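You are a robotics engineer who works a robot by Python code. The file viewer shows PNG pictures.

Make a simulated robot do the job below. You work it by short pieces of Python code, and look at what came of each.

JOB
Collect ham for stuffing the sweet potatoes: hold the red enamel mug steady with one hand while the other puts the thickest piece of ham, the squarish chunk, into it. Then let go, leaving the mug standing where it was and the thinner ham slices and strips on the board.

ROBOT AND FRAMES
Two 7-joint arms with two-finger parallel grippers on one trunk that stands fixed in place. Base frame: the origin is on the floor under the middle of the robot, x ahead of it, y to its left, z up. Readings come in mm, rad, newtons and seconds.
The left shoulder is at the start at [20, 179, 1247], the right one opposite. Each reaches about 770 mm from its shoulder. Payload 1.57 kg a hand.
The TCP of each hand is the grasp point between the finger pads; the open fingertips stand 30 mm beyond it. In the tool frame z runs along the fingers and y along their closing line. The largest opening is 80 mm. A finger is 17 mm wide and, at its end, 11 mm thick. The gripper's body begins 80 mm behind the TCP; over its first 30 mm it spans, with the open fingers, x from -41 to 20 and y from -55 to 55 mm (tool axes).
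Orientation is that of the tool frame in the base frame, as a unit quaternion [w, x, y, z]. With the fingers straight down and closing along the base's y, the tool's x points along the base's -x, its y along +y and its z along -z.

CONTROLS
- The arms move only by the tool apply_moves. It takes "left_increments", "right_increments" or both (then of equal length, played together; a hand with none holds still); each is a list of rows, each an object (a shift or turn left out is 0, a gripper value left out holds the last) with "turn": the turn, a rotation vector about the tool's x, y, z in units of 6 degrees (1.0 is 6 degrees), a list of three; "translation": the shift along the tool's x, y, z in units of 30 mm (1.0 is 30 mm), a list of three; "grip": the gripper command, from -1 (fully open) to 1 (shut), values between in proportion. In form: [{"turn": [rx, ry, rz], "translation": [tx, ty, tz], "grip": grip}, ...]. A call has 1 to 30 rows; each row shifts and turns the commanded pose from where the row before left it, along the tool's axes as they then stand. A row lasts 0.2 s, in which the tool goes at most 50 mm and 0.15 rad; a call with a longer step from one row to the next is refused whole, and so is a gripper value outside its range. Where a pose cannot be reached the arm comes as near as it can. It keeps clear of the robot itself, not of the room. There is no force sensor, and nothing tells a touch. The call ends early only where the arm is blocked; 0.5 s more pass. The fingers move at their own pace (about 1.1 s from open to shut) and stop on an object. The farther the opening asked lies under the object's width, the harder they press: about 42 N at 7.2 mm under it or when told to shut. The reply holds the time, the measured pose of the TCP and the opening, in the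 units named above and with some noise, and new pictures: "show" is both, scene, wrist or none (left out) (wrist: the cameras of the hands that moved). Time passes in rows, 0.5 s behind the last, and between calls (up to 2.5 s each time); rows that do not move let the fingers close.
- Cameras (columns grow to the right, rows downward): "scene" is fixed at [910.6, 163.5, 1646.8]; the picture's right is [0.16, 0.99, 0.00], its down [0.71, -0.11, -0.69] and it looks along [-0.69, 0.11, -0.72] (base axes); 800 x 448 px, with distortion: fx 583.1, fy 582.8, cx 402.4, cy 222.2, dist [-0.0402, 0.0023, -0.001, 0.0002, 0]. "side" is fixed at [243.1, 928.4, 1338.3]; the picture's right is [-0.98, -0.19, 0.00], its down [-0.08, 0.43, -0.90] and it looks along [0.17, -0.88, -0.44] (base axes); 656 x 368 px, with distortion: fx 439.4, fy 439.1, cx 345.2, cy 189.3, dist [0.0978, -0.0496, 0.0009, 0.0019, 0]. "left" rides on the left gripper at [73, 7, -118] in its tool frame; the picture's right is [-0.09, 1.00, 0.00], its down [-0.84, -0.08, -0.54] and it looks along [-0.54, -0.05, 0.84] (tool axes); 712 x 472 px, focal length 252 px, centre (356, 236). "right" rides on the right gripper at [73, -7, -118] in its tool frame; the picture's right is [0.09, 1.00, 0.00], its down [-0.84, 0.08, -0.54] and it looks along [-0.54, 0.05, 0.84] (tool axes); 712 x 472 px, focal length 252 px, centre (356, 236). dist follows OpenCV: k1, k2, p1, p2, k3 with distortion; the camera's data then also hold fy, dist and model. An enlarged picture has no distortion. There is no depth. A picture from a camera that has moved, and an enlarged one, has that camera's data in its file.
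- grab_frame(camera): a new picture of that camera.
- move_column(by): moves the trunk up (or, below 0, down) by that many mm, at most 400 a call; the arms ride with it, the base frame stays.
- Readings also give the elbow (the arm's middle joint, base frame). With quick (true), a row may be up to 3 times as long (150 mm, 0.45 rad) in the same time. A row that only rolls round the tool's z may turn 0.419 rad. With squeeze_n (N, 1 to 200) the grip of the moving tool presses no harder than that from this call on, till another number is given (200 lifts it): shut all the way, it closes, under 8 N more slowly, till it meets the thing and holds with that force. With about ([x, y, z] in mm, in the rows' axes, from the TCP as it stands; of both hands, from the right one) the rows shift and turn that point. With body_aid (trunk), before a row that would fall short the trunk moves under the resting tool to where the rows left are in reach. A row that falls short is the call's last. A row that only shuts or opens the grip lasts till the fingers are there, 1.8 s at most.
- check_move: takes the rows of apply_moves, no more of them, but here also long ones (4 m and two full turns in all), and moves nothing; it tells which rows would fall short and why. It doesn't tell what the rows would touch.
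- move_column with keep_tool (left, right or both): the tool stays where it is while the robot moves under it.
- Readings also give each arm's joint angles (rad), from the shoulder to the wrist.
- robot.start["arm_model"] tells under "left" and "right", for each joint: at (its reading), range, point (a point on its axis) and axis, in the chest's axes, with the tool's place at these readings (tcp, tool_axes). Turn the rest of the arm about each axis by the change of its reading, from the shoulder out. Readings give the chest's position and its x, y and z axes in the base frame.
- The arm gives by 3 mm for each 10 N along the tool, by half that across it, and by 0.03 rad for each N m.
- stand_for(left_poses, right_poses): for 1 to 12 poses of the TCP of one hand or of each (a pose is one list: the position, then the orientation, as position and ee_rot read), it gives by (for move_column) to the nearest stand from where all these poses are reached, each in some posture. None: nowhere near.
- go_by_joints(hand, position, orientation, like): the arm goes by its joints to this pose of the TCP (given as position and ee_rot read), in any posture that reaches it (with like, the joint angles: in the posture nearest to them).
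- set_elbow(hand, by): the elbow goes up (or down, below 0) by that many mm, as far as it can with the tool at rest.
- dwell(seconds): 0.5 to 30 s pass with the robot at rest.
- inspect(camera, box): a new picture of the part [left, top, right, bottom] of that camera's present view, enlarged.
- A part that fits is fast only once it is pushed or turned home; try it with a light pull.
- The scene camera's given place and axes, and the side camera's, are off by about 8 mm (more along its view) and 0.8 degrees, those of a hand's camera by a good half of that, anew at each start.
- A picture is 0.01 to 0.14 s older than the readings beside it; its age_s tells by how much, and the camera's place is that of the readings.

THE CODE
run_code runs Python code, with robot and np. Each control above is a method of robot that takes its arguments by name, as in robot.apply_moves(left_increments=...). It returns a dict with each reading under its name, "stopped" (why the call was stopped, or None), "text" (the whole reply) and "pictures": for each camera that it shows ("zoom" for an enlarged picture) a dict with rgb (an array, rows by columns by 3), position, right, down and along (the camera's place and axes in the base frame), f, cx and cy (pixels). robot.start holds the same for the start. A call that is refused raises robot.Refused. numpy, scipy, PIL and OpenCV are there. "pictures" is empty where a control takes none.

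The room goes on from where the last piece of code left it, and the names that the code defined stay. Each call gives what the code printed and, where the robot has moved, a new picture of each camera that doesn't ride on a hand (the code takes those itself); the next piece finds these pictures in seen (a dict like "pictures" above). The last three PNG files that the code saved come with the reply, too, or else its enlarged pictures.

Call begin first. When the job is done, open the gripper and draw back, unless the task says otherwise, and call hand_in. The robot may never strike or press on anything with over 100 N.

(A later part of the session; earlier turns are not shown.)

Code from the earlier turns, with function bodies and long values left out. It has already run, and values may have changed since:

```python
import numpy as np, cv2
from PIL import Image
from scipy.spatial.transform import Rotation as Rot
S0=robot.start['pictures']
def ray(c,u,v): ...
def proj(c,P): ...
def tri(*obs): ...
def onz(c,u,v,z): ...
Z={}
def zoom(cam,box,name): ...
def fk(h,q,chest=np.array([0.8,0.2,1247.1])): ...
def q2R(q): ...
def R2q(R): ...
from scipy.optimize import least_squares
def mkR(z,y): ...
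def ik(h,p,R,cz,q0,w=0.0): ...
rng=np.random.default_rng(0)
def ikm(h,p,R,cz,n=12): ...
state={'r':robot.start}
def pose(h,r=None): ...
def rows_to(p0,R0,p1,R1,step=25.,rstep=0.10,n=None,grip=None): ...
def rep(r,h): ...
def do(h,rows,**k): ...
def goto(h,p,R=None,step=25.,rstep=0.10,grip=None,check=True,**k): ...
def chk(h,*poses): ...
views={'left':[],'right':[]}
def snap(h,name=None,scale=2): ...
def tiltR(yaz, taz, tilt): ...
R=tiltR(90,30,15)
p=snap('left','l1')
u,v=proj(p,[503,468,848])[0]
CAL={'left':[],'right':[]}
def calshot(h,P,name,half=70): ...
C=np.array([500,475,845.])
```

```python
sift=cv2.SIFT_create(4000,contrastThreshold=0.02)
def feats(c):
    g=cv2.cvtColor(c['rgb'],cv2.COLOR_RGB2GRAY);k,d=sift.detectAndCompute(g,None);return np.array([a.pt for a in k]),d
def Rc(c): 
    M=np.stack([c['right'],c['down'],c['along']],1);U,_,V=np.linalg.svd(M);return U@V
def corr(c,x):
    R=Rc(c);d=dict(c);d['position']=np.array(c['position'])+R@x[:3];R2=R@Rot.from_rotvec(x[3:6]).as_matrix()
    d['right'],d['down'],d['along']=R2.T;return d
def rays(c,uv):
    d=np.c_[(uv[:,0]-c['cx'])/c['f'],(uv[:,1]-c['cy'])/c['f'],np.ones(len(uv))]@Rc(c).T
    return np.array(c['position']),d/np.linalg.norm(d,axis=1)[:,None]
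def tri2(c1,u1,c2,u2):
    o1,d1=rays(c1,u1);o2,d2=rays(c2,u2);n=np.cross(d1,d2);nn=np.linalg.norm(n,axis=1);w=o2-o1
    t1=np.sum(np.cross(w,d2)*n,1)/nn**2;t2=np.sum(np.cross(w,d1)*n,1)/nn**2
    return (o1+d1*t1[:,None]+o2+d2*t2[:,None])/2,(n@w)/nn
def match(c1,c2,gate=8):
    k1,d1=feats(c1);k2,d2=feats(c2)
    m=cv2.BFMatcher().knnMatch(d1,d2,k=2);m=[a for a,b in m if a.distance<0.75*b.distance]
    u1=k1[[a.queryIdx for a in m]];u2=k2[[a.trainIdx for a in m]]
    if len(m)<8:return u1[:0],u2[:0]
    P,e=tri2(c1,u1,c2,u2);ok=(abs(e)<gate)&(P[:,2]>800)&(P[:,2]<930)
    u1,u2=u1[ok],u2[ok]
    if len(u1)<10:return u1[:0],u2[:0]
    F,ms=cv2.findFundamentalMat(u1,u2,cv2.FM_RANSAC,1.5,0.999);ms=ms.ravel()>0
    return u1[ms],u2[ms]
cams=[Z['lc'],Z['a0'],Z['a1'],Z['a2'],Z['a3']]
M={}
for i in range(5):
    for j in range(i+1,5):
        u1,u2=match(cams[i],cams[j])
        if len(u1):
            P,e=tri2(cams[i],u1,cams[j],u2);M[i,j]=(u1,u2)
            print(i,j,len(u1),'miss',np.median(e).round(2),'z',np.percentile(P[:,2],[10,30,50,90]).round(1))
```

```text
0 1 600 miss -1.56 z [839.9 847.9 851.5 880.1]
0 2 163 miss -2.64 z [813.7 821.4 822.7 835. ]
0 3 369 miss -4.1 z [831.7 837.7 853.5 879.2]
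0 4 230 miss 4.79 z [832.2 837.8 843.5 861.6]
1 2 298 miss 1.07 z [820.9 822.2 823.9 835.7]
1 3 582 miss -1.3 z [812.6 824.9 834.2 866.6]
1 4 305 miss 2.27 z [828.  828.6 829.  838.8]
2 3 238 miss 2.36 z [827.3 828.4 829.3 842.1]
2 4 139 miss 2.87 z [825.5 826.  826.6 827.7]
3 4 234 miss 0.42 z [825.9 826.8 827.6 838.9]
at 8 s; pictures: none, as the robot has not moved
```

```python
def tool_cam(c,ps):
    p,R=ps;d=dict(c);d['position']=R.T@(np.array(c['position'])-p)
    for k in ['right','down','along']:d[k]=R.T@np.array(c[k])
    return d
for z,p,ps in CAL['left']:
    t=tool_cam(p,ps);print(t['position'],t['along'])
def calib(cams,M,extra=None,nmax=60):
    n=len(cams);MM={}
    for k,(u1,u2) in M.items():
        i=rng.permutation(len(u1))[:nmax];MM[k]=(u1[i],u2[i])
    def get(x): return [corr(corr(c,x[:6]),x[6+6*i:12+6*i]) for i,c in enumerate(cams)]
    def f(x):
        cs=get(x);r=[x[:3]/3.,x[3:6]/0.006,(x[6:].reshape(-1,6)/np.array([.4,.4,.4,.002,.002,.002])).ravel()]
        for (i,j),(u1,u2) in MM.items():
            P,e=tri2(cs[i],u1,cs[j],u2);e=e/0.25;r.append(np.sign(e)*np.sqrt(2*np.log1p(e*e/2)*2))
        if extra: r.append(extra(x,cs))
        return np.concatenate(r)
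    s=least_squares(f,np.zeros(6+6*n),x_scale=np.tile([1,1,1,.003,.003,.003],n+1))
    cov=np.linalg.inv(s.jac.T@s.jac)
    print('x',s.x[:3],np.degrees(s.x[3:6]),'sd',np.sqrt(np.diag(cov))[:3],np.degrees(np.sqrt(np.diag(cov))[3:6]))
    return s.x,get(s.x)
xL,cs=calib(cams,M)
print(xL[6:].reshape(-1,6)*[1,1,1,57.3,57.3,57.3])
for (i,j),(u1,u2) in M.items():
    P,e=tri2(cs[i],u1,cs[j],u2);print(i,j,len(u1),'miss',np.median(abs(e)).round(2),'z',np.percentile(P[:,2],[10,30,50,90]).round(1))
# fingertip check
t=tool_cam(corr(Z['a2'],xL[:6]),CAL['left'][2][2]);t0=tool_cam(Z['a2'],CAL['left'][2][2])
for tt in (t0,t):
  print([onz(tt,u,v,30) for u,v in [(185,394),(606,355)]])
```

```text
[  73.429    5.624 -117.632] [-0.538 -0.048  0.842]
[  74.809    5.85  -118.09 ] [-0.538 -0.049  0.841]
[  73.714    8.519 -116.661] [-0.541 -0.049  0.84 ]
[  74.858    8.47  -118.496] [-0.54  -0.051  0.84 ]
x [ 0.459 -0.364 -0.696] [-0.496  0.321  0.099] sd [0.699 1.469 1.822] [0.115 0.158 0.249]
[[-0.028  0.016  0.176 -0.089  0.057  0.026]
 [ 0.495 -0.345 -0.64  -0.073  0.004 -0.01 ]
 [ 0.001  0.292  0.553  0.01  -0.019 -0.004]
 [-0.009 -0.077 -0.669  0.069 -0.074  0.03 ]
 [-0.45   0.107  0.567  0.028  0.066 -0.031]]
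0 1 600 miss 0.06 z [833.8 834.5 835.3 847.1]
0 2 163 miss 0.07 z [834.2 834.5 834.7 845.2]
0 3 369 miss 0.06 z [833.8 834.4 835.  846.7]
0 4 230 miss 0.06 z [834.  834.6 835.5 848.2]
1 2 298 miss 0.06 z [834.  834.5 834.7 843.8]
1 3 582 miss 0.06 z [832.7 834.3 835.4 847. ]
1 4 305 miss 0.08 z [834.  834.3 834.6 843.7]
2 3 238 miss 0.05 z [834.1 834.5 834.9 846.6]
2 4 139 miss 0.08 z [834.1 834.4 834.6 835.3]
3 4 234 miss 0.08 z [834.1 834.4 834.7 845.8]
[array([ 10.8, -39.5,  30. ]), array([11.5, 38.8, 30. ])]
[array([  9.7, -38.4,  30. ]), array([10.4, 40.4, 30. ])]
at 8 s; pictures: none, as the robot has not moved
```

```python
PP=np.vstack([tri2(cs[i],u1,cs[j],u2)[0] for (i,j),(u1,u2) in M.items() if (i,j) not in [(0,1),(1,3)]])
def ortho(c,x0,x1,y0,y1,z,s=6):
    X,Y=np.meshgrid(np.arange(x0,x1,1/s),np.arange(y0,y1,1/s),indexing='ij')
    Q=(np.stack([X,Y,np.full_like(X,z)],-1)-c['position'])@Rc(c)
    u=(Q[...,0]/Q[...,2]*c['f']+c['cx']).astype('f4');v=(Q[...,1]/Q[...,2]*c['f']+c['cy']).astype('f4')
    return cv2.remap(c['rgb'],u,v,cv2.INTER_LINEAR)
def grid(im,x0,x1,y0,y1,s,st=10):
    for x in range(x0,x1,st):
        cv2.line(im,(0,(x-x0)*s),(8,(x-x0)*s),(0,0,255),1);cv2.putText(im,str(x),(10,(x-x0)*s+4),0,.4,(0,0,255),1)
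    for y in range(y0,y1,st):
        cv2.line(im,((y-y0)*s,0),((y-y0)*s,8),(0,0,255),1);cv2.putText(im,str(y),((y-y0)*s-12,20),0,.4,(0,0,255),1)
x0,x1,y0,y1,s=450,560,420,530,8
ims=[ortho(cs[i],x0,x1,y0,y1,844,s) for i in (3,2,4)]
im=ims[0].copy();grid(im,x0,x1,y0,y1,s)
used=set()
for P in PP:
    k=(int(P[0]//4),int(P[1]//4))
    if x0<P[0]<x1 and y0<P[1]<y1 and P[2]>837 and k not in used:
        used.add(k);cv2.putText(im,'%d'%round(P[2]-834.5),(int((P[1]-y0)*s)-6,int((P[0]-x0)*s)+4),0,.42,(0,90,0),1)
Image.fromarray(im).save('o1.png')
im2=np.mean(ims,0).astype('u1');grid(im2,x0,x1,y0,y1,s);Image.fromarray(im2).save('o2.png')
```

```text
at 8 s; pictures: o1.png, o2.png
```

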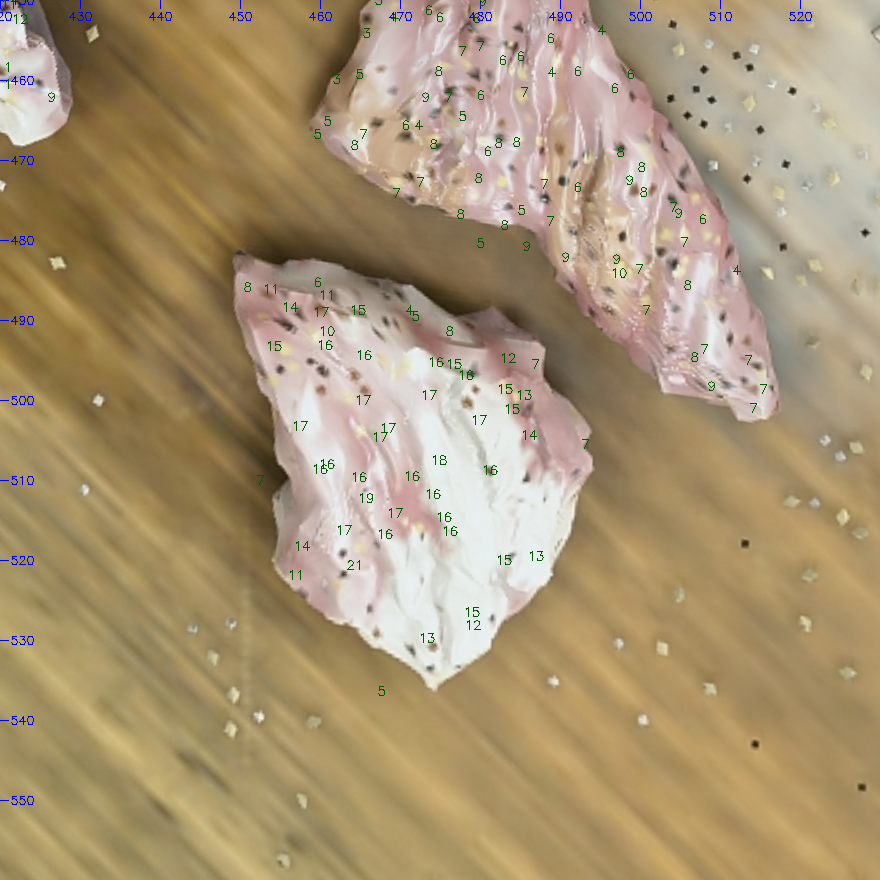

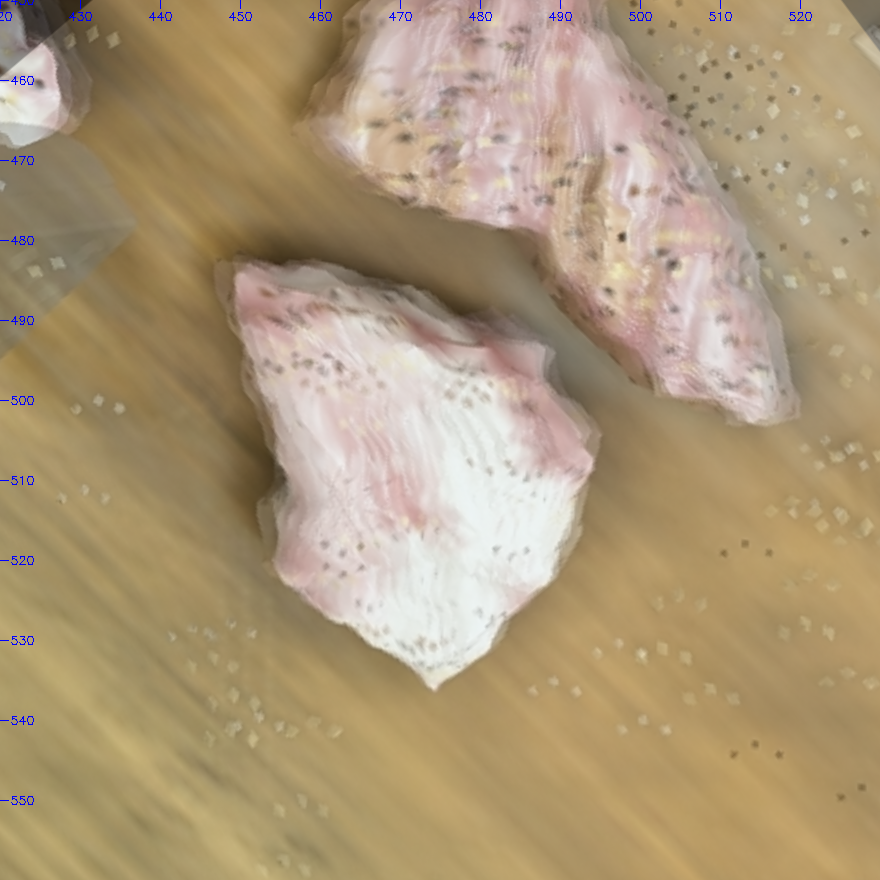

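```python
MC=np.array([325,235,890.])
chk('left',([400,380,1050],tiltR(110,30,5)),([340,270,1040],tiltR(90,30,0)))
goto('left',[400,380,1050],tiltR(135,30,0));calshot('left',MC,'b0',90)
goto('left',[340,270,1040],tiltR(90,30,0));calshot('left',MC,'b1',100)
goto('left',[320,270,1040],tiltR(20,30,0));calshot('left',MC,'b2',100)
```

```text
every row is in reach
left p [401.8, 382.6, 1048.8] w 80.0 q [1.595, 1.248, -1.573, 1.595, 1.573, -1.595, 1.131] elb [139.7, 445.2, 1256.8] chest 1251.3 stopped None
   err [ 1.8  2.6 -1.2] rot [-0.27 -0.24  0.08]
left p [339.0, 267.4, 1040.4] w 80.0 q [1.566, 1.26, -1.578, 2.089, 1.566, -1.559, 0.831] elb [134.0, 449.0, 1255.2] chest 1254.5 stopped None
   err [-1.  -2.6  0.4] rot [ 0.34 -0.   -0.11]
left p [318.5, 271.3, 1041.7] w 80.0 q [1.52, 1.319, -1.518, 2.169, 1.559, -1.58, -0.37] elb [122.1, 452.3, 1247.3] chest 1254.2 stopped None
   err [-1.5  1.3  1.7] rot [-0.25  0.04 -0.2 ]
at 15 s; pictures: scene, side, b0.png, b1.png, b2.png
```

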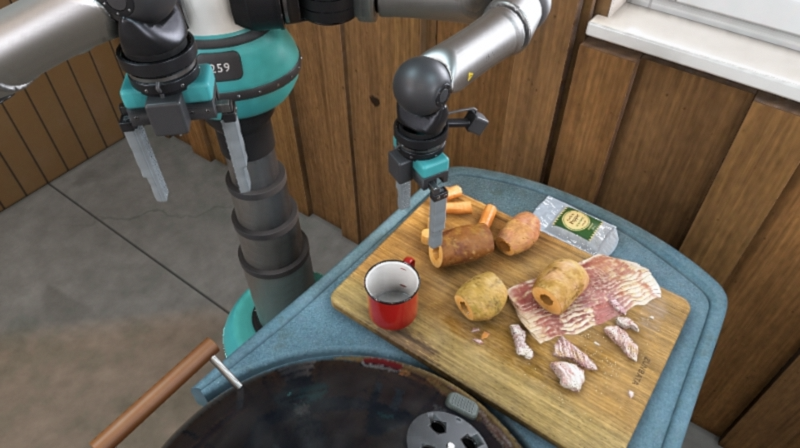

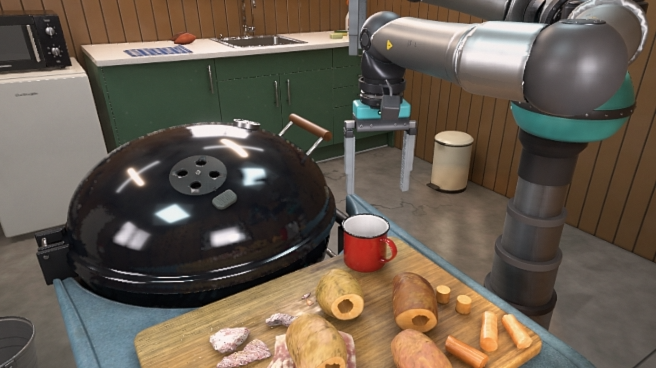

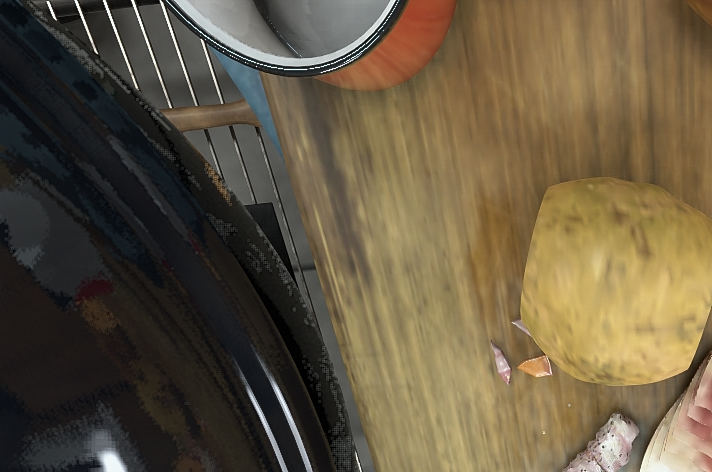

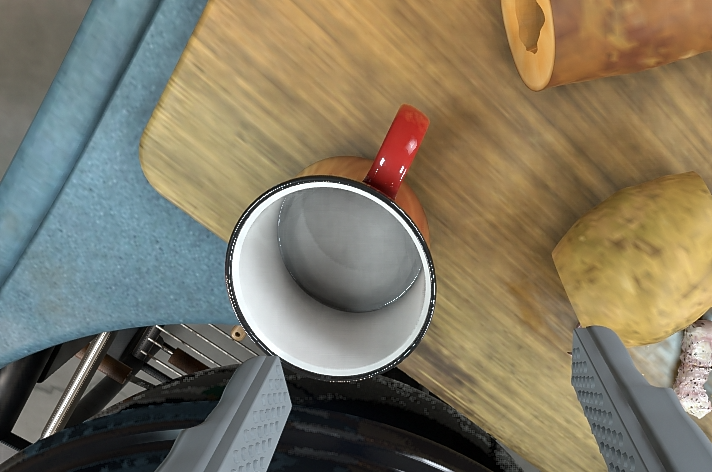

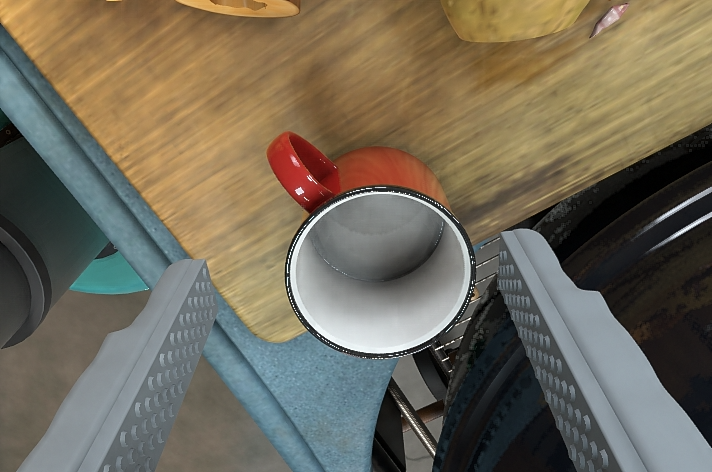

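```python
cL=lambda c:corr(c,xL[:6])
rimpts={'b1':[(225,268),(437,292),(325,175),(340,382),(258,200),(405,212),(250,340),(410,355)],
'b2':[(285,272),(476,272),(380,185),(380,360),(312,212),(447,211),(313,335),(447,334)],
'lm':[(205,240),(465,305),(300,136),(362,413),(240,160),(420,197),(250,355),(440,378)],
'b0':[(305,77),(250,68),(200,41),(370,54),(400,17)]}
def f(x):
    r=[]
    for n,L in rimpts.items():
        c=cL(Z[n])
        for u,v in L:
            o,d=ray(c,u,v);P=o+d*(x[2]-o[2])/d[2];r.append(np.hypot(*(P[:2]-x[:2]))-x[3])
    return np.array(r)
s=least_squares(f,[342,228,915,44]);print(s.x,s.fun.round(1));rim=s.x
for n,L in {'b1':[(240,272),(424,290),(327,188),(338,367)],'b2':[(297,272),(464,272),(380,196),(380,346)]}.items():
    print(n,'inner',[round(float(np.hypot(*(onz(cL(Z[n]),u,v,rim[2]-4)[:2]-rim[:2]))),1) for u,v in L])
ims=[]
for n in ['b1','b2']:
    im=ortho(cL(Z[n]),260,400,170,300,rim[2]-25,6);grid(im,260,400,170,300,6);ims.append(im)
Image.fromarray(np.hstack(ims)).save('o3.png')
for n in ['b1','b2','lm']:print(n,cL(Z[n])['position'])
```

```text
[342.548 224.96  911.847  44.547] [-0.7  0.5  0.5 -0.9 -0.9  0.6 -0.3 -0.   1.  -1.7  0.   0.8  0.9 -1.9  1.  -0.8 -0.1 -0.2 -1.   0.3 -1.2 -1.   0.9 -0.7  0.8  1.   1.4  1.1  0.6]
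b1 inner [38.7, 39.5, 39.6, 37.9]
b2 inner [40.3, 37.9, 38.4, 39.5]
b1 [ 262.262  276.521 1158.085]
b2 [ 298.867  343.378 1159.989]
lm [ 307.763  409.921 1338.287]
at 15 s; pictures: o3.png
```

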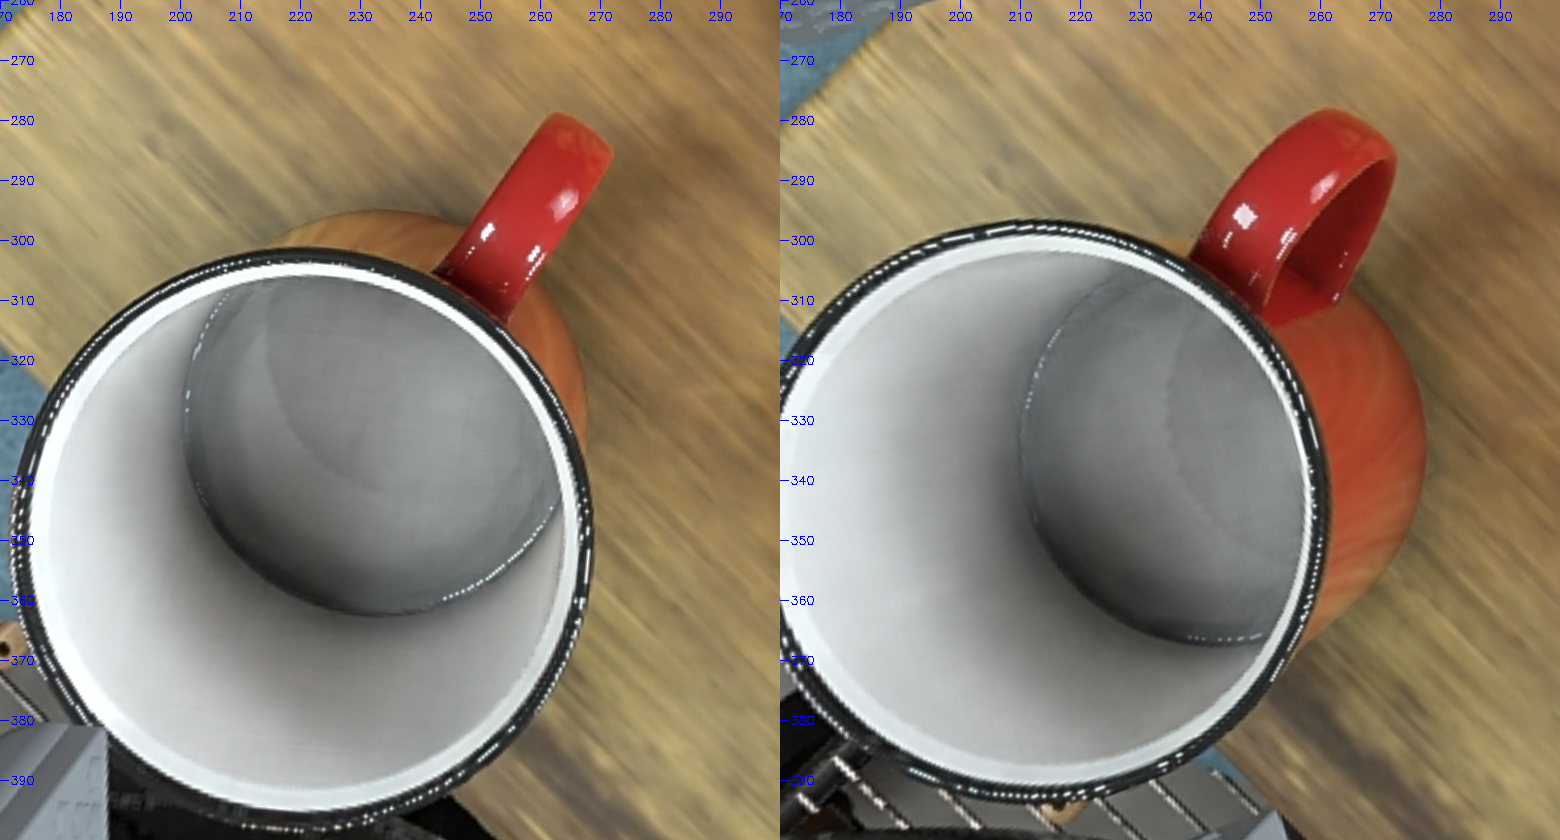

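```python
goto('left',[420,420,1050],tiltR(60,0,10));goto('left',[460,474,1000],tiltR(90,0,20))
mugc=np.array([342.5,225,912.]);a=np.radians(145.2);hd=np.array([np.cos(a),np.sin(a),0]);ht=np.array([hd[1],-hd[0],0])
sd=S0['side']
for uv in [(572,45),(572,100),(555,146),(510,100),(634,105),(523,170),(572,172),(505,225),(565,228)]:
    o,d=ray(sd,*uv);print(uv,(o+d*(-o[1]/d[1])).round())
# handle profile from the side zoom, shifted so that the rim centre agrees
o,d=ray(Z['sm'],309,121);t=(mugc-o)@d;off=mugc-(o+d*t);print('side offset',off)
for uv in [(380,186),(405,180),(435,200),(453,235),(440,268),(405,287),(375,287),(400,196),(422,215),(432,245),(420,270),(395,275)]:
    o,d=ray(Z['sm'],*uv);o=o+off;P=o+d*((mugc-o)@ht/(d@ht));print(uv,round((P-mugc)@hd,1),round(P[2],1))
def handR(th,az=55.2):
    t=np.radians(th);a=np.radians(az);h=np.array([np.cos(a),np.sin(a),0]);z=h*np.sin(t)+[0,0,-np.cos(t)]
    return mkR(z,[np.sin(a),-np.cos(a),0])
print(handR(70))
qr=np.array(state['r']['right_joint angles'])
for p,R in [([300,170,1000],handR(70,50)),([290,200,980],handR(70)),([330,120,1050],handR(70,35))]:
    q,e=ik('right',np.array(p,float),R,1250,np.array([0.449,0.099,-1.556,1.657,-0.535,-0.659,-2.051]),0.1);print(p,q,e,fk('right',q)[2][[3,5]].round())
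    for s_ in np.linspace(0,1,7):
        P,Q,pts=fk('right',qr+(q-qr)*s_);print('    ',(P+30*Q[:,2]).round(),pts[5].round(),pts[3].round())
```

```text
left p [424.6, 418.7, 1050.1] w 80.0 q [1.492, 1.318, -1.44, 1.553, 1.511, -1.459, -0.291] elb [120.3, 454.4, 1241.5] chest 1246.4 stopped None
   err [ 4.6 -1.3  0.1] rot [ 0.19 -0.03  0.12]
left p [458.4, 472.2, 999.5] w 80.0 q [1.337, 1.314, -1.442, 1.353, 1.52, -1.121, 0.044] elb [117.7, 455.0, 1228.4] chest 1246.4 stopped None
   err [-1.6 -1.8 -0.5] rot [-0.15  0.19 -0.21]
(572, 45) [   2.    0. 1215.]
(572, 100) [ -20.    0. 1114.]
(555, 146) [ -10.    0. 1019.]
(510, 100) [  91.    0. 1110.]
(634, 105) [-127.    0. 1109.]
(523, 170) [ 41.   0. 962.]
(572, 172) [-52.   0. 965.]
(505, 225) [ 57.   0. 825.]
(565, 228) [-65.   0. 832.]
side offset [-0.383  3.108 -5.307]
(380, 186) 38.7 899.0
(405, 180) 51.2 907.4
(435, 200) 66.4 905.3
(453, 235) 76.1 894.1
(440, 268) 70.7 876.3
(405, 287) 53.8 858.9
(375, 287) 38.2 851.1
(400, 196) 49.0 899.1
(422, 215) 60.4 895.8
(432, 245) 66.2 884.7
(420, 270) 60.9 870.5
(395, 275) 48.4 861.9
[[ 0.195  0.821  0.536]
 [ 0.281 -0.571  0.772]
 [ 0.94   0.    -0.342]]
[300, 170, 1000] [ 0.605  0.326 -1.48   2.193 -0.263 -1.017 -2.188] 6.822751005071633e-05 [[ 185. -246. 1014.]
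 [ 173.   19. 1069.]]
     [ 402.    9. 1194.] [ 402.    9. 1434.] [ 303. -214. 1316.]
     [ 349.  125. 1137.] [ 403.   20. 1346.] [ 310. -219. 1259.]
     [ 289.  213. 1144.] [ 384.   27. 1263.] [ 306. -224. 1201.]
     [ 274.  259. 1177.] [ 348.   31. 1190.] [ 291. -229. 1146.]
     [ 306.  267. 1177.] [ 297.   31. 1132.] [ 265. -235. 1095.]
     [ 340.  243. 1107.] [ 237.   27. 1091.] [ 229. -240. 1051.]
     [318. 192. 987.] [ 173.   19. 1069.] [ 185. -246. 1014.]
[290, 200, 980] [ 0.628  0.271 -1.534  2.08  -0.257 -0.905 -2.176] 6.1028608353989186e-05 [[ 191. -230. 1015.]
 [ 177.   38. 1049.]]
     [ 402.    9. 1194.] [ 402.    9. 1434.] [ 303. -214. 1316.]
     [ 350.  123. 1134.] [ 406.   22. 1344.] [ 311. -216. 1260.]
     [ 292.  211. 1132.] [ 390.   33. 1259.] [ 307. -219. 1203.]
     [ 273.  264. 1157.] [ 355.   39. 1183.] [ 293. -221. 1148.]
     [ 299.  281. 1152.] [ 304.   43. 1121.] [ 268. -224. 1097.]
     [ 329.  266. 1084.] [ 244.   42. 1075.] [ 234. -227. 1052.]
     [306. 223. 967.] [ 177.   38. 1049.] [ 191. -230. 1015.]
[330, 120, 1050] [ 0.547  0.3   -1.321  2.347 -0.299 -1.339 -2.241] 8.853869373364235e-05 [[ 176. -239. 1006.]
 [ 168.    7. 1119.]]
     [ 402.    9. 1194.] [ 402.    9. 1434.] [ 303. -214. 1316.]
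     [ 344.  141. 1148.] [ 396.   21. 1350.] [ 311. -218. 1257.]
     [ 282.  231. 1181.] [ 372.   29. 1274.] [ 306. -222. 1197.]
     [ 278.  263. 1239.] [ 332.   31. 1210.] [ 289. -226. 1140.]
     [ 329.  248. 1247.] [ 281.   29. 1163.] [ 261. -230. 1088.]
     [ 377.  202. 1169.] [ 225.   20. 1132.] [ 222. -235. 1042.]
     [ 353.  136. 1037.] [ 168.    7. 1119.] [ 176. -239. 1006.]
at 19 s; pictures: scene, side
```

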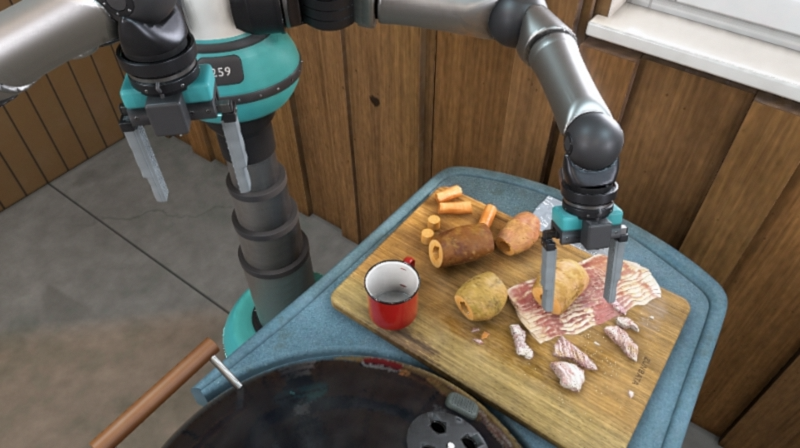

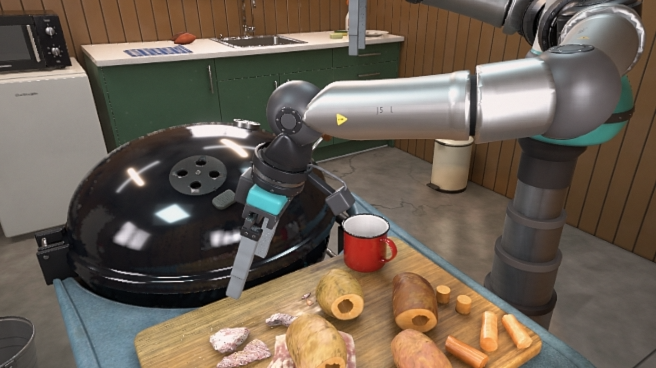

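```python
p=np.array([305,170,1015.]);R=handR(70,50)
q,e=ik('right',p,R,1246,np.array([0.605,0.326,-1.48,2.193,-0.263,-1.017,-2.188]),0.1)
r=robot.go_by_joints(hand='right',position=[float(a) for a in p],orientation=R2q(R),like=[float(a) for a in q]);state['r']=r
rep(r,'right');rep(r,'left')
snap('right','r1')
```

```text
right p [304.7, 168.6, 1015.5] w 79.8 q [0.777, 0.321, -1.567, 2.225, -0.215, -1.091, -2.063] elb [219.8, -240.3, 1043.5] chest 1245.9 stopped None
left p [457.9, 472.7, 999.7] w 80.0 q [1.389, 1.316, -1.506, 1.354, 1.534, -1.11, 0.044] elb [119.4, 452.2, 1229.9] chest 1245.9 stopped None
at 23 s; pictures: scene, side, r1.png
```

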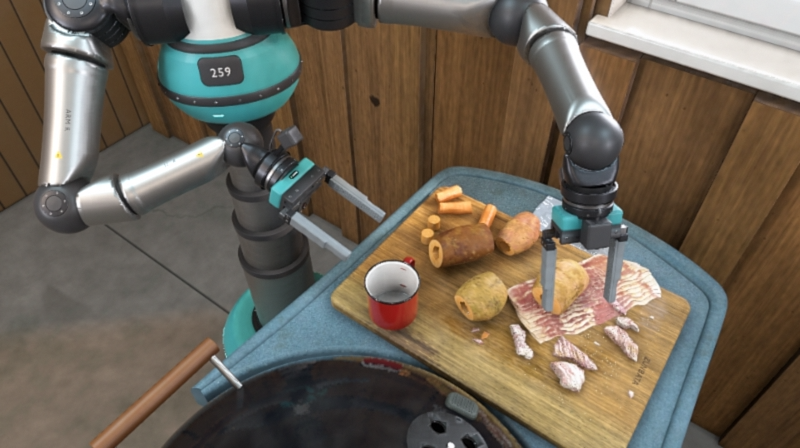

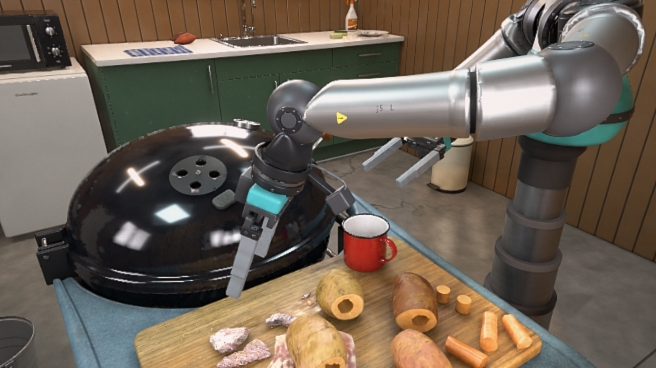

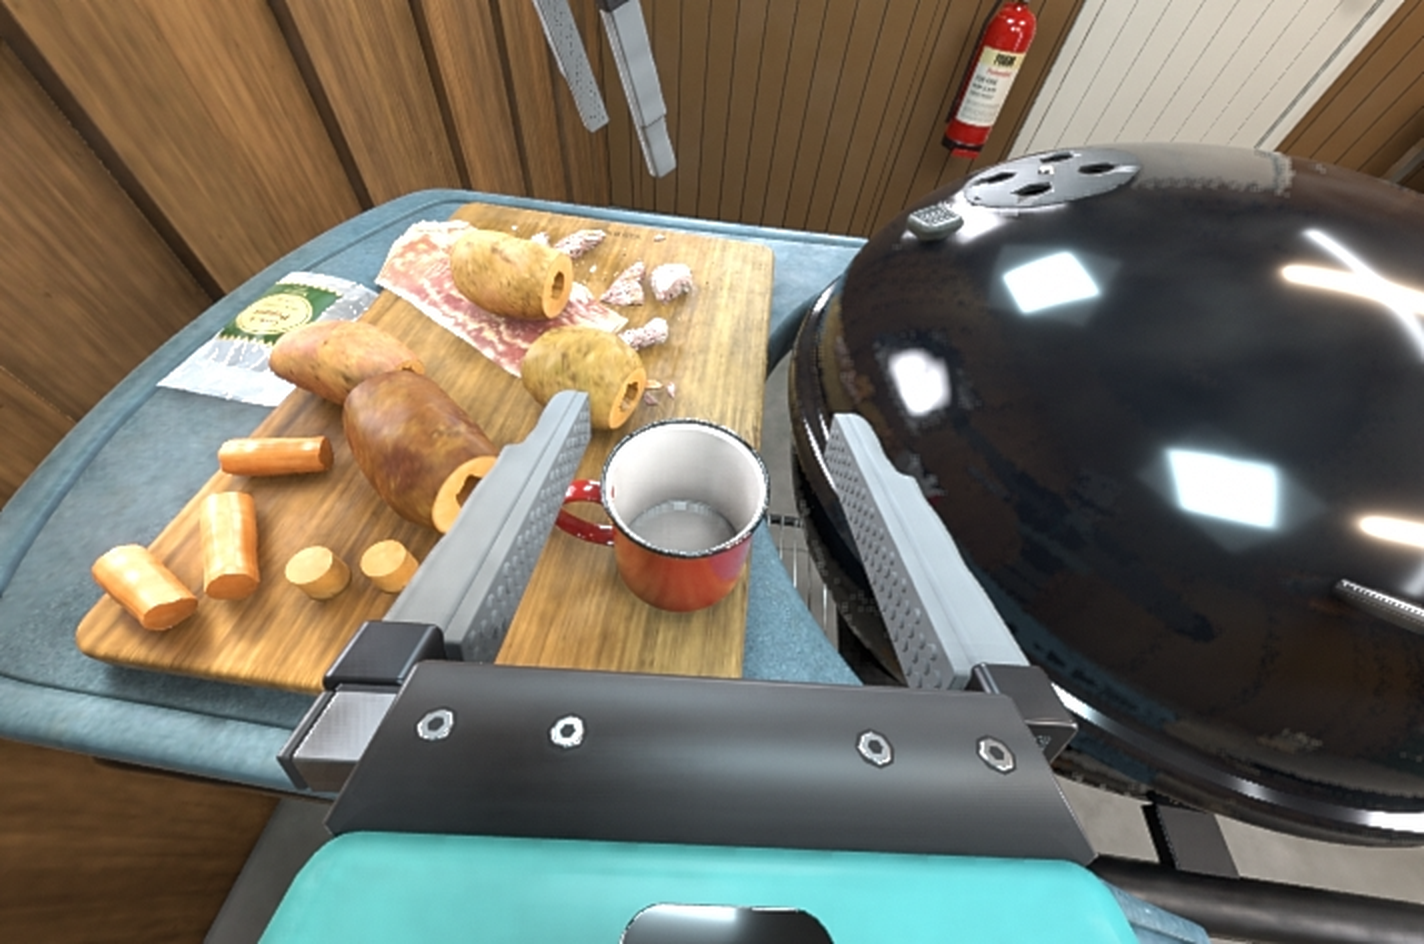

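```python
RH=handR(70);H=mugc+hd*70;H[2]=882
pre=H-RH[:,2]*60
print(H,pre)
chk('right',(pre+[15,15,70],RH),(pre,RH),(H-RH[:,2]*15,RH))
calshot('right',H,'h0',70)
do('right',[{'grip':0.4}])
goto('right',pre+[15,15,70],RH,step=20)
calshot('right',H,'h1',90)
snap('right','r1')
```

```text
[285.02 264.95 882.  ] [252.842 218.652 902.521]
every row is in reach
right p [267.5, 236.2, 970.6] w 24.4 q [0.691, 0.136, -1.662, 1.997, -0.333, -0.99, -2.039] elb [201.3, -193.6, 1019.7] chest 1245.9 stopped None
   err [-0.3  2.5 -1.9] rot [ 0.04  0.25 -0.16]
at 26 s; pictures: scene, side, h0.png, h1.png, r1.png
```

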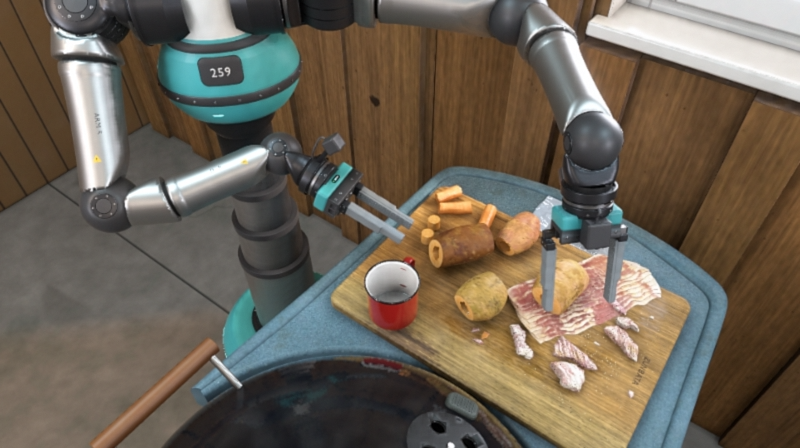

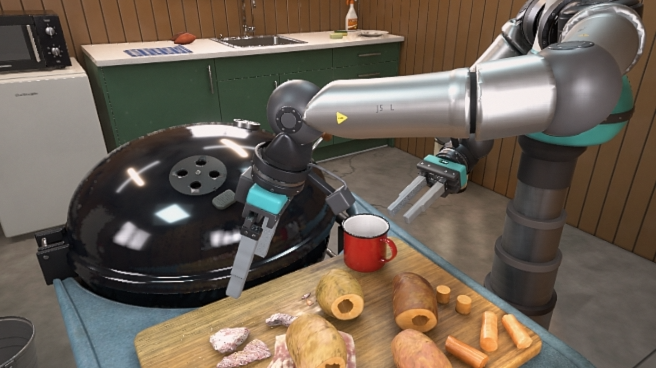

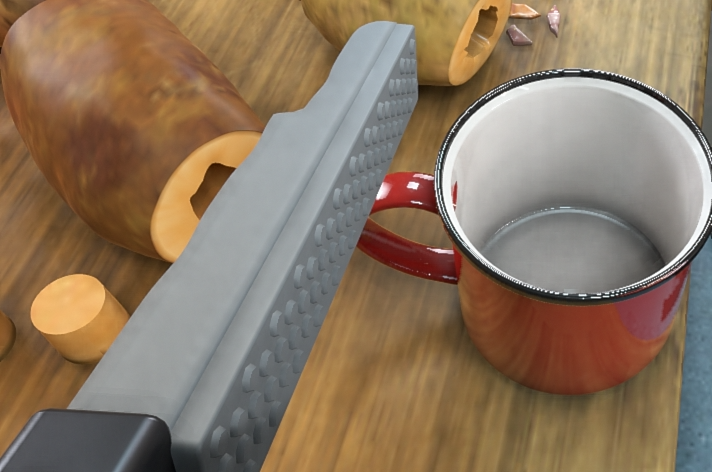

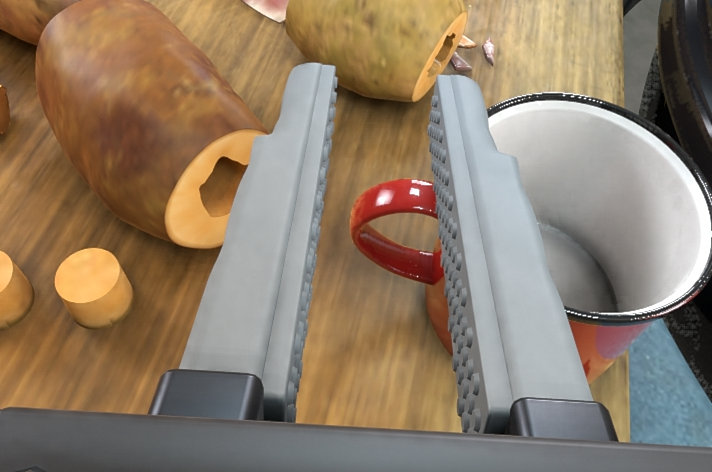

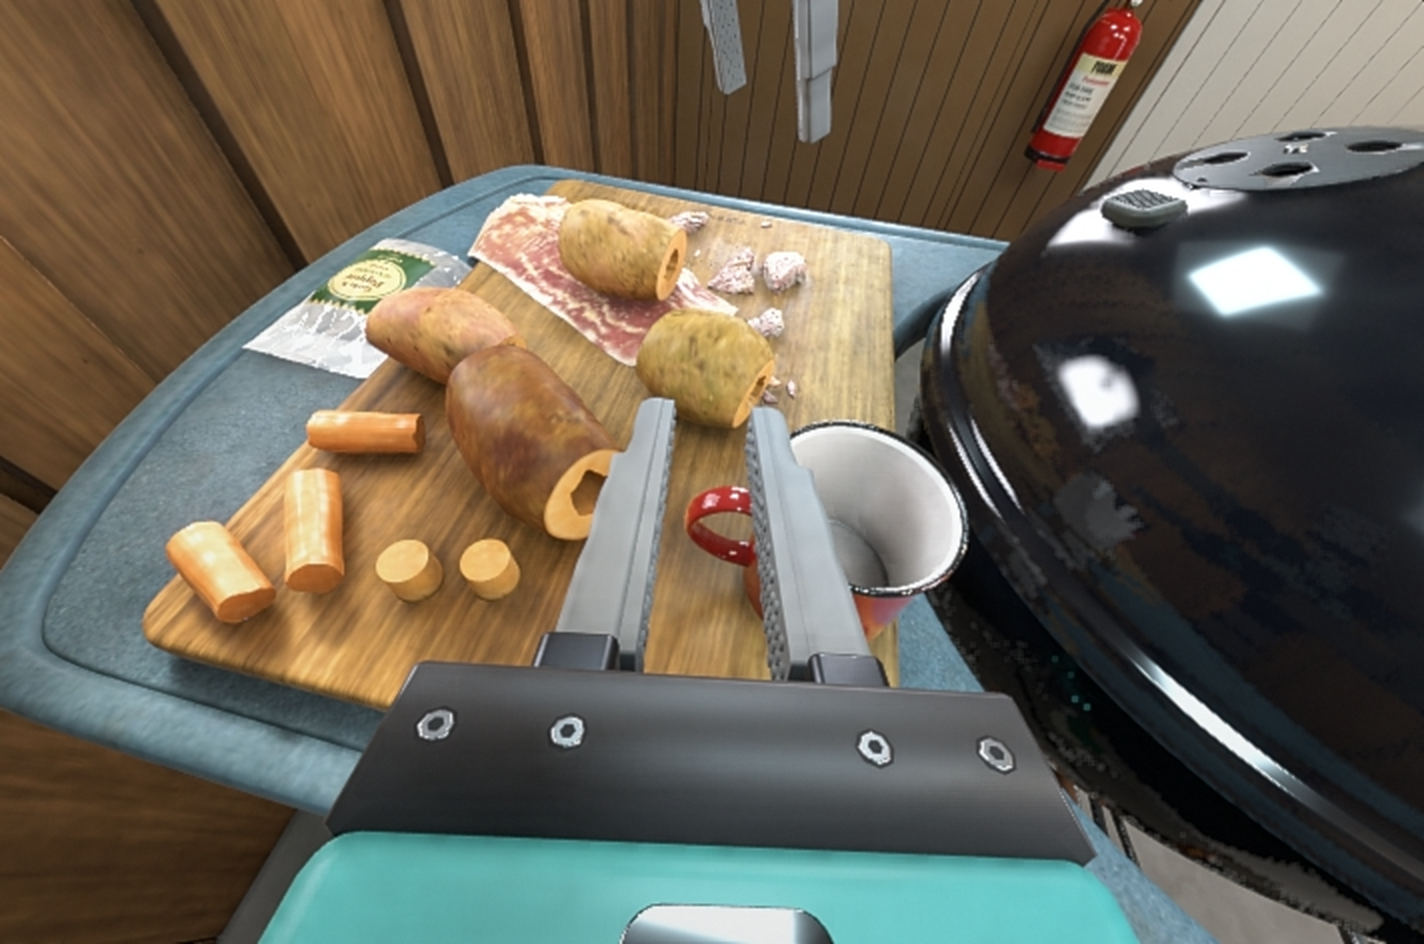

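```python
goto('right',pre+[0,0,35],RH,step=15)
calshot('right',H,'h2',70)
goto('right',pre,RH,step=12)
calshot('right',H,'h3',60)
zoom('side',[335,195,435,275],'s1')
```

```text
right p [251.6, 219.9, 940.1] w 24.4 q [0.616, 0.201, -1.702, 1.988, -0.449, -0.935, -1.988] elb [186.4, -209.9, 1006.8] chest 1245.9 stopped None
   err [-1.2  1.2  2.6] rot [ 0.12 -0.03  0.34]
right p [253.9, 216.5, 900.7] w 24.4 q [0.555, 0.215, -1.714, 1.862, -0.576, -0.826, -1.906] elb [171.1, -213.2, 997.8] chest 1245.9 stopped None
   err [ 1.1 -2.2 -1.8] rot [-0.14  0.18 -0.09]
s1 (373, 656, 3) {'position': array([ 243.1,  928.4, 1338.3]), 'right': array([-0.981, -0.193,  0.   ]), 'down': array([-0.084,  0.427, -0.9  ]), 'along': array([ 0.174, -0.883, -0.436]), 'f': 2055.5, 'cx': 142.8, 'cy': -26.6, 'age_s': 0.052}
at 28 s; pictures: scene, side, h2.png, h3.png, s1.png
```

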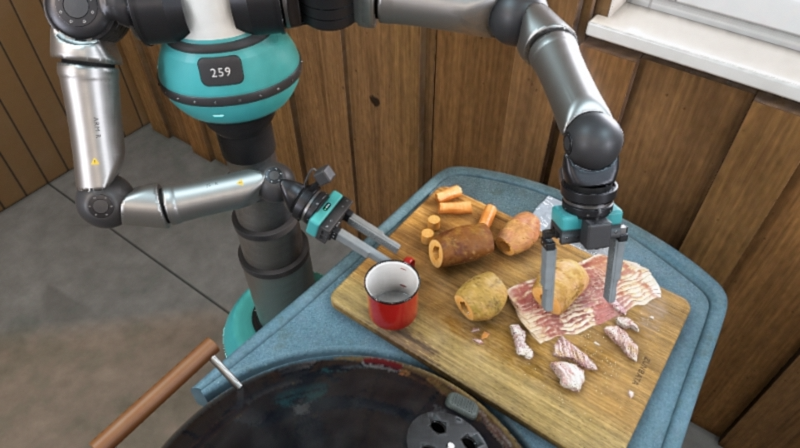

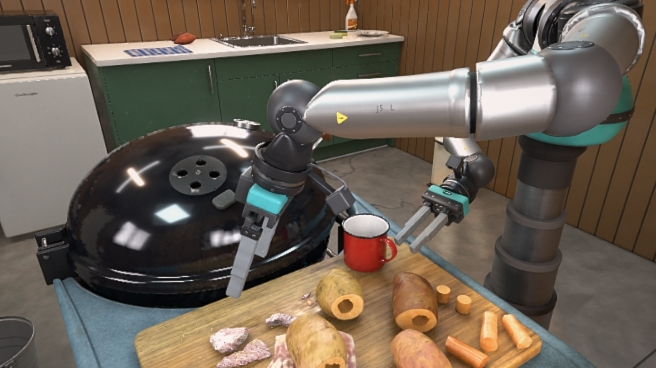

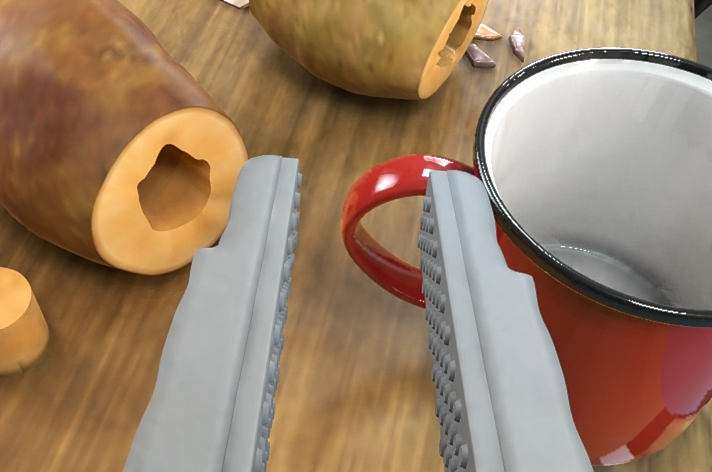

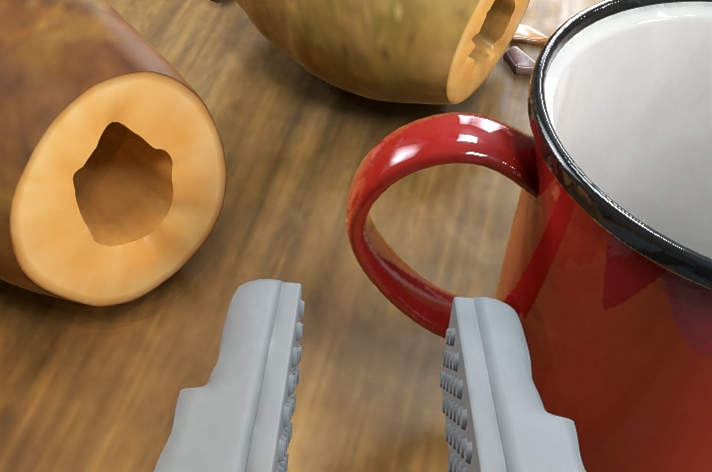

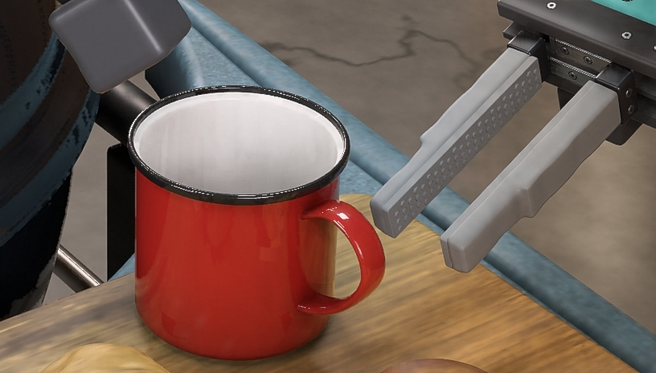

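```python
rimR={'h0':[(434,175),(575,69),(590,305),(470,103),(475,262),(660,88),(680,272)],
'h1':[(545,93),(570,321),(620,325),(690,297),(640,113),(700,167)],
'h2':[(473,150),(605,48),(690,326),(520,68),(510,237),(580,295)],
'h3':[(528,95),(560,25),(550,178),(620,245),(700,288)],
'rm':[(233,300),(495,215),(400,120),(325,399),(290,175),(440,338)]}
tips=[('h3',(301,284),-1),('h3',(454,297),1),('h2',(299,159),-1),('h2',(431,171),1)]
psR={n:CAL['right'][i][2] for i,n in enumerate(['h0','h1','h2','h3'])}
tc=tool_cam(Z['h3'],psR['h3']);print(tc['position'])
for n,uv,sg in tips: print(onz(tool_cam(Z[n],psR[n]),*uv,30))
camsR=[Z[n] for n in ['h0','h1','h2','h3','rm']]
MR={}
for i in range(4):
    for j in range(i+1,4):
        u1,u2=match(camsR[i],camsR[j])
        if len(u1):
            P,e=tri2(camsR[i],u1,camsR[j],u2);ok=P[:,2]<900;MR[i,j]=(u1[ok],u2[ok]);print(i,j,ok.sum(),np.median(e).round(2),np.percentile(P[:,2],[10,50,90]))
def extra(x,cs):
    r=[]
    for c,n in zip(cs,['h0','h1','h2','h3','rm']):
        for u,v in rimR[n]:
            o,d=ray(c,u,v);P=o+d*(rim[2]-o[2])/d[2];r.append((np.hypot(*(P[:2]-rim[:2]))-rim[3])/1.5)
    for n,uv,sg in tips:
        o,d=ray(tool_cam(corr(Z[n],x[:6]),psR[n]),*uv);P=o+d*(30-o[2])/d[2];r+= [(P[0]-8.5)/1.5,(P[1]-sg*12.5)/1.0]
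    return np.array(r)
xR,csR=calib(camsR,MR,extra,30);print(extra(xR,csR).round(1))
cR=lambda c:corr(c,xR[:6])
c=csR[3]
for uv in [(347,230),(366,225),(378,195),(420,168),(470,163),(520,185),(400,130),(460,113),(365,275),(400,310),(440,332)]:
    o,d=ray(c,*uv);out=[]
    for k in (-6,0,6):
        P=o+d*((mugc+k*ht-o)@ht/(d@ht));out.append((round(float((P-mugc)@hd),1),round(float(P[2]),1)))
    print(uv,out)
```

```text
[  73.748   -5.687 -116.004]
[  5.6 -11.5  30. ]
[ 5.6 13.2 30. ]
[  5.5 -12.1  30. ]
[ 5.3 13.1 30. ]
0 1 47 -0.48 [828.556 829.21  890.098]
0 2 26 -1.04 [825.962 872.447 889.354]
0 3 7 0.04 [831.474 832.061 887.453]
1 2 58 -1.03 [825.446 829.227 885.794]
1 3 9 0.64 [830.866 860.332 879.678]
2 3 26 1.56 [830.738 854.021 878.451]
x [-0.723  3.116 -5.474] [ 0.42  -0.028 -0.219] sd [0.72  0.75  1.241] [0.186 0.183 0.183]
[ 0.3  1.2 -0.3  1.4 -0.9  2.  -0.5  1.2  0.  -0.5 -1.   2.7  1.7 -0.   2.  -0.2  1.4 -0.2  0.3  0.   1.3  0.8  0.8  0.7  0.2  0.1 -1.7  1.9 -1.8  0.3 -2.8
 -0.3 -2.8  0.4 -2.9 -0.8 -2.9  0.4]
(347, 230) [(73.9, 886.5), (73.8, 881.2), (73.8, 875.9)]
(366, 225) [(70.4, 888.1), (70.2, 882.9), (70.0, 877.7)]
(378, 195) [(68.8, 895.4), (68.6, 890.5), (68.3, 885.6)]
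(420, 168) [(62.1, 902.2), (61.5, 897.6), (61.0, 893.0)]
(470, 163) [(53.5, 904.3), (52.6, 899.8), (51.7, 895.2)]
(520, 185) [(43.9, 900.6), (42.6, 895.9), (41.3, 891.3)]
(400, 130) [(66.4, 909.7), (66.1, 905.4), (65.7, 901.0)]
(460, 113) [(56.9, 914.1), (56.1, 910.0), (55.3, 905.9)]
(365, 275) [(69.6, 875.4), (69.3, 869.7), (69.1, 863.9)]
(400, 310) [(61.7, 866.5), (61.1, 860.4), (60.5, 854.3)]
(440, 332) [(52.7, 861.1), (51.7, 854.8), (50.8, 848.4)]
at 28 s; pictures: none, as the robot has not moved
```

```python
H=mugc+hd*70.7;H[2]=882.5
def avgpose(h,n=5):
    ps=[];Rs=[]
    for i in range(n):
        r=robot.grab_frame(camera=h);p,R=pose(h,r);ps.append(p);Rs.append(R)
    return np.mean(ps,0),Rot.from_matrix(Rs).mean().as_matrix(),np.std(ps,0)
try: print(avgpose('right'))
except Exception as e: print('x',e)
goto('right',H-RH[:,2]*40,RH,step=5)
calshot('right',H,'h4',50)
zoom('side',[345,205,425,265],'s1')
```

```text
x 'right_position'
right p [261.6, 233.7, 895.6] w 24.4 q [0.565, 0.15, -1.707, 1.782, -0.552, -0.81, -1.908] elb [169.7, -195.7, 996.8] chest 1245.9 stopped None
   err [-1.4 -0.8 -0.6] rot [-0.03 -0.31 -0.32]
s1 (373, 656, 3) {'position': array([ 243.1,  928.4, 1338.3]), 'right': array([-0.981, -0.193,  0.   ]), 'down': array([-0.084,  0.427, -0.9  ]), 'along': array([ 0.174, -0.883, -0.436]), 'f': 2737.8, 'cx': 81.3, 'cy': -97.3, 'age_s': 0.041}
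at 30 s; pictures: scene, side, h4.png, s1.png
```

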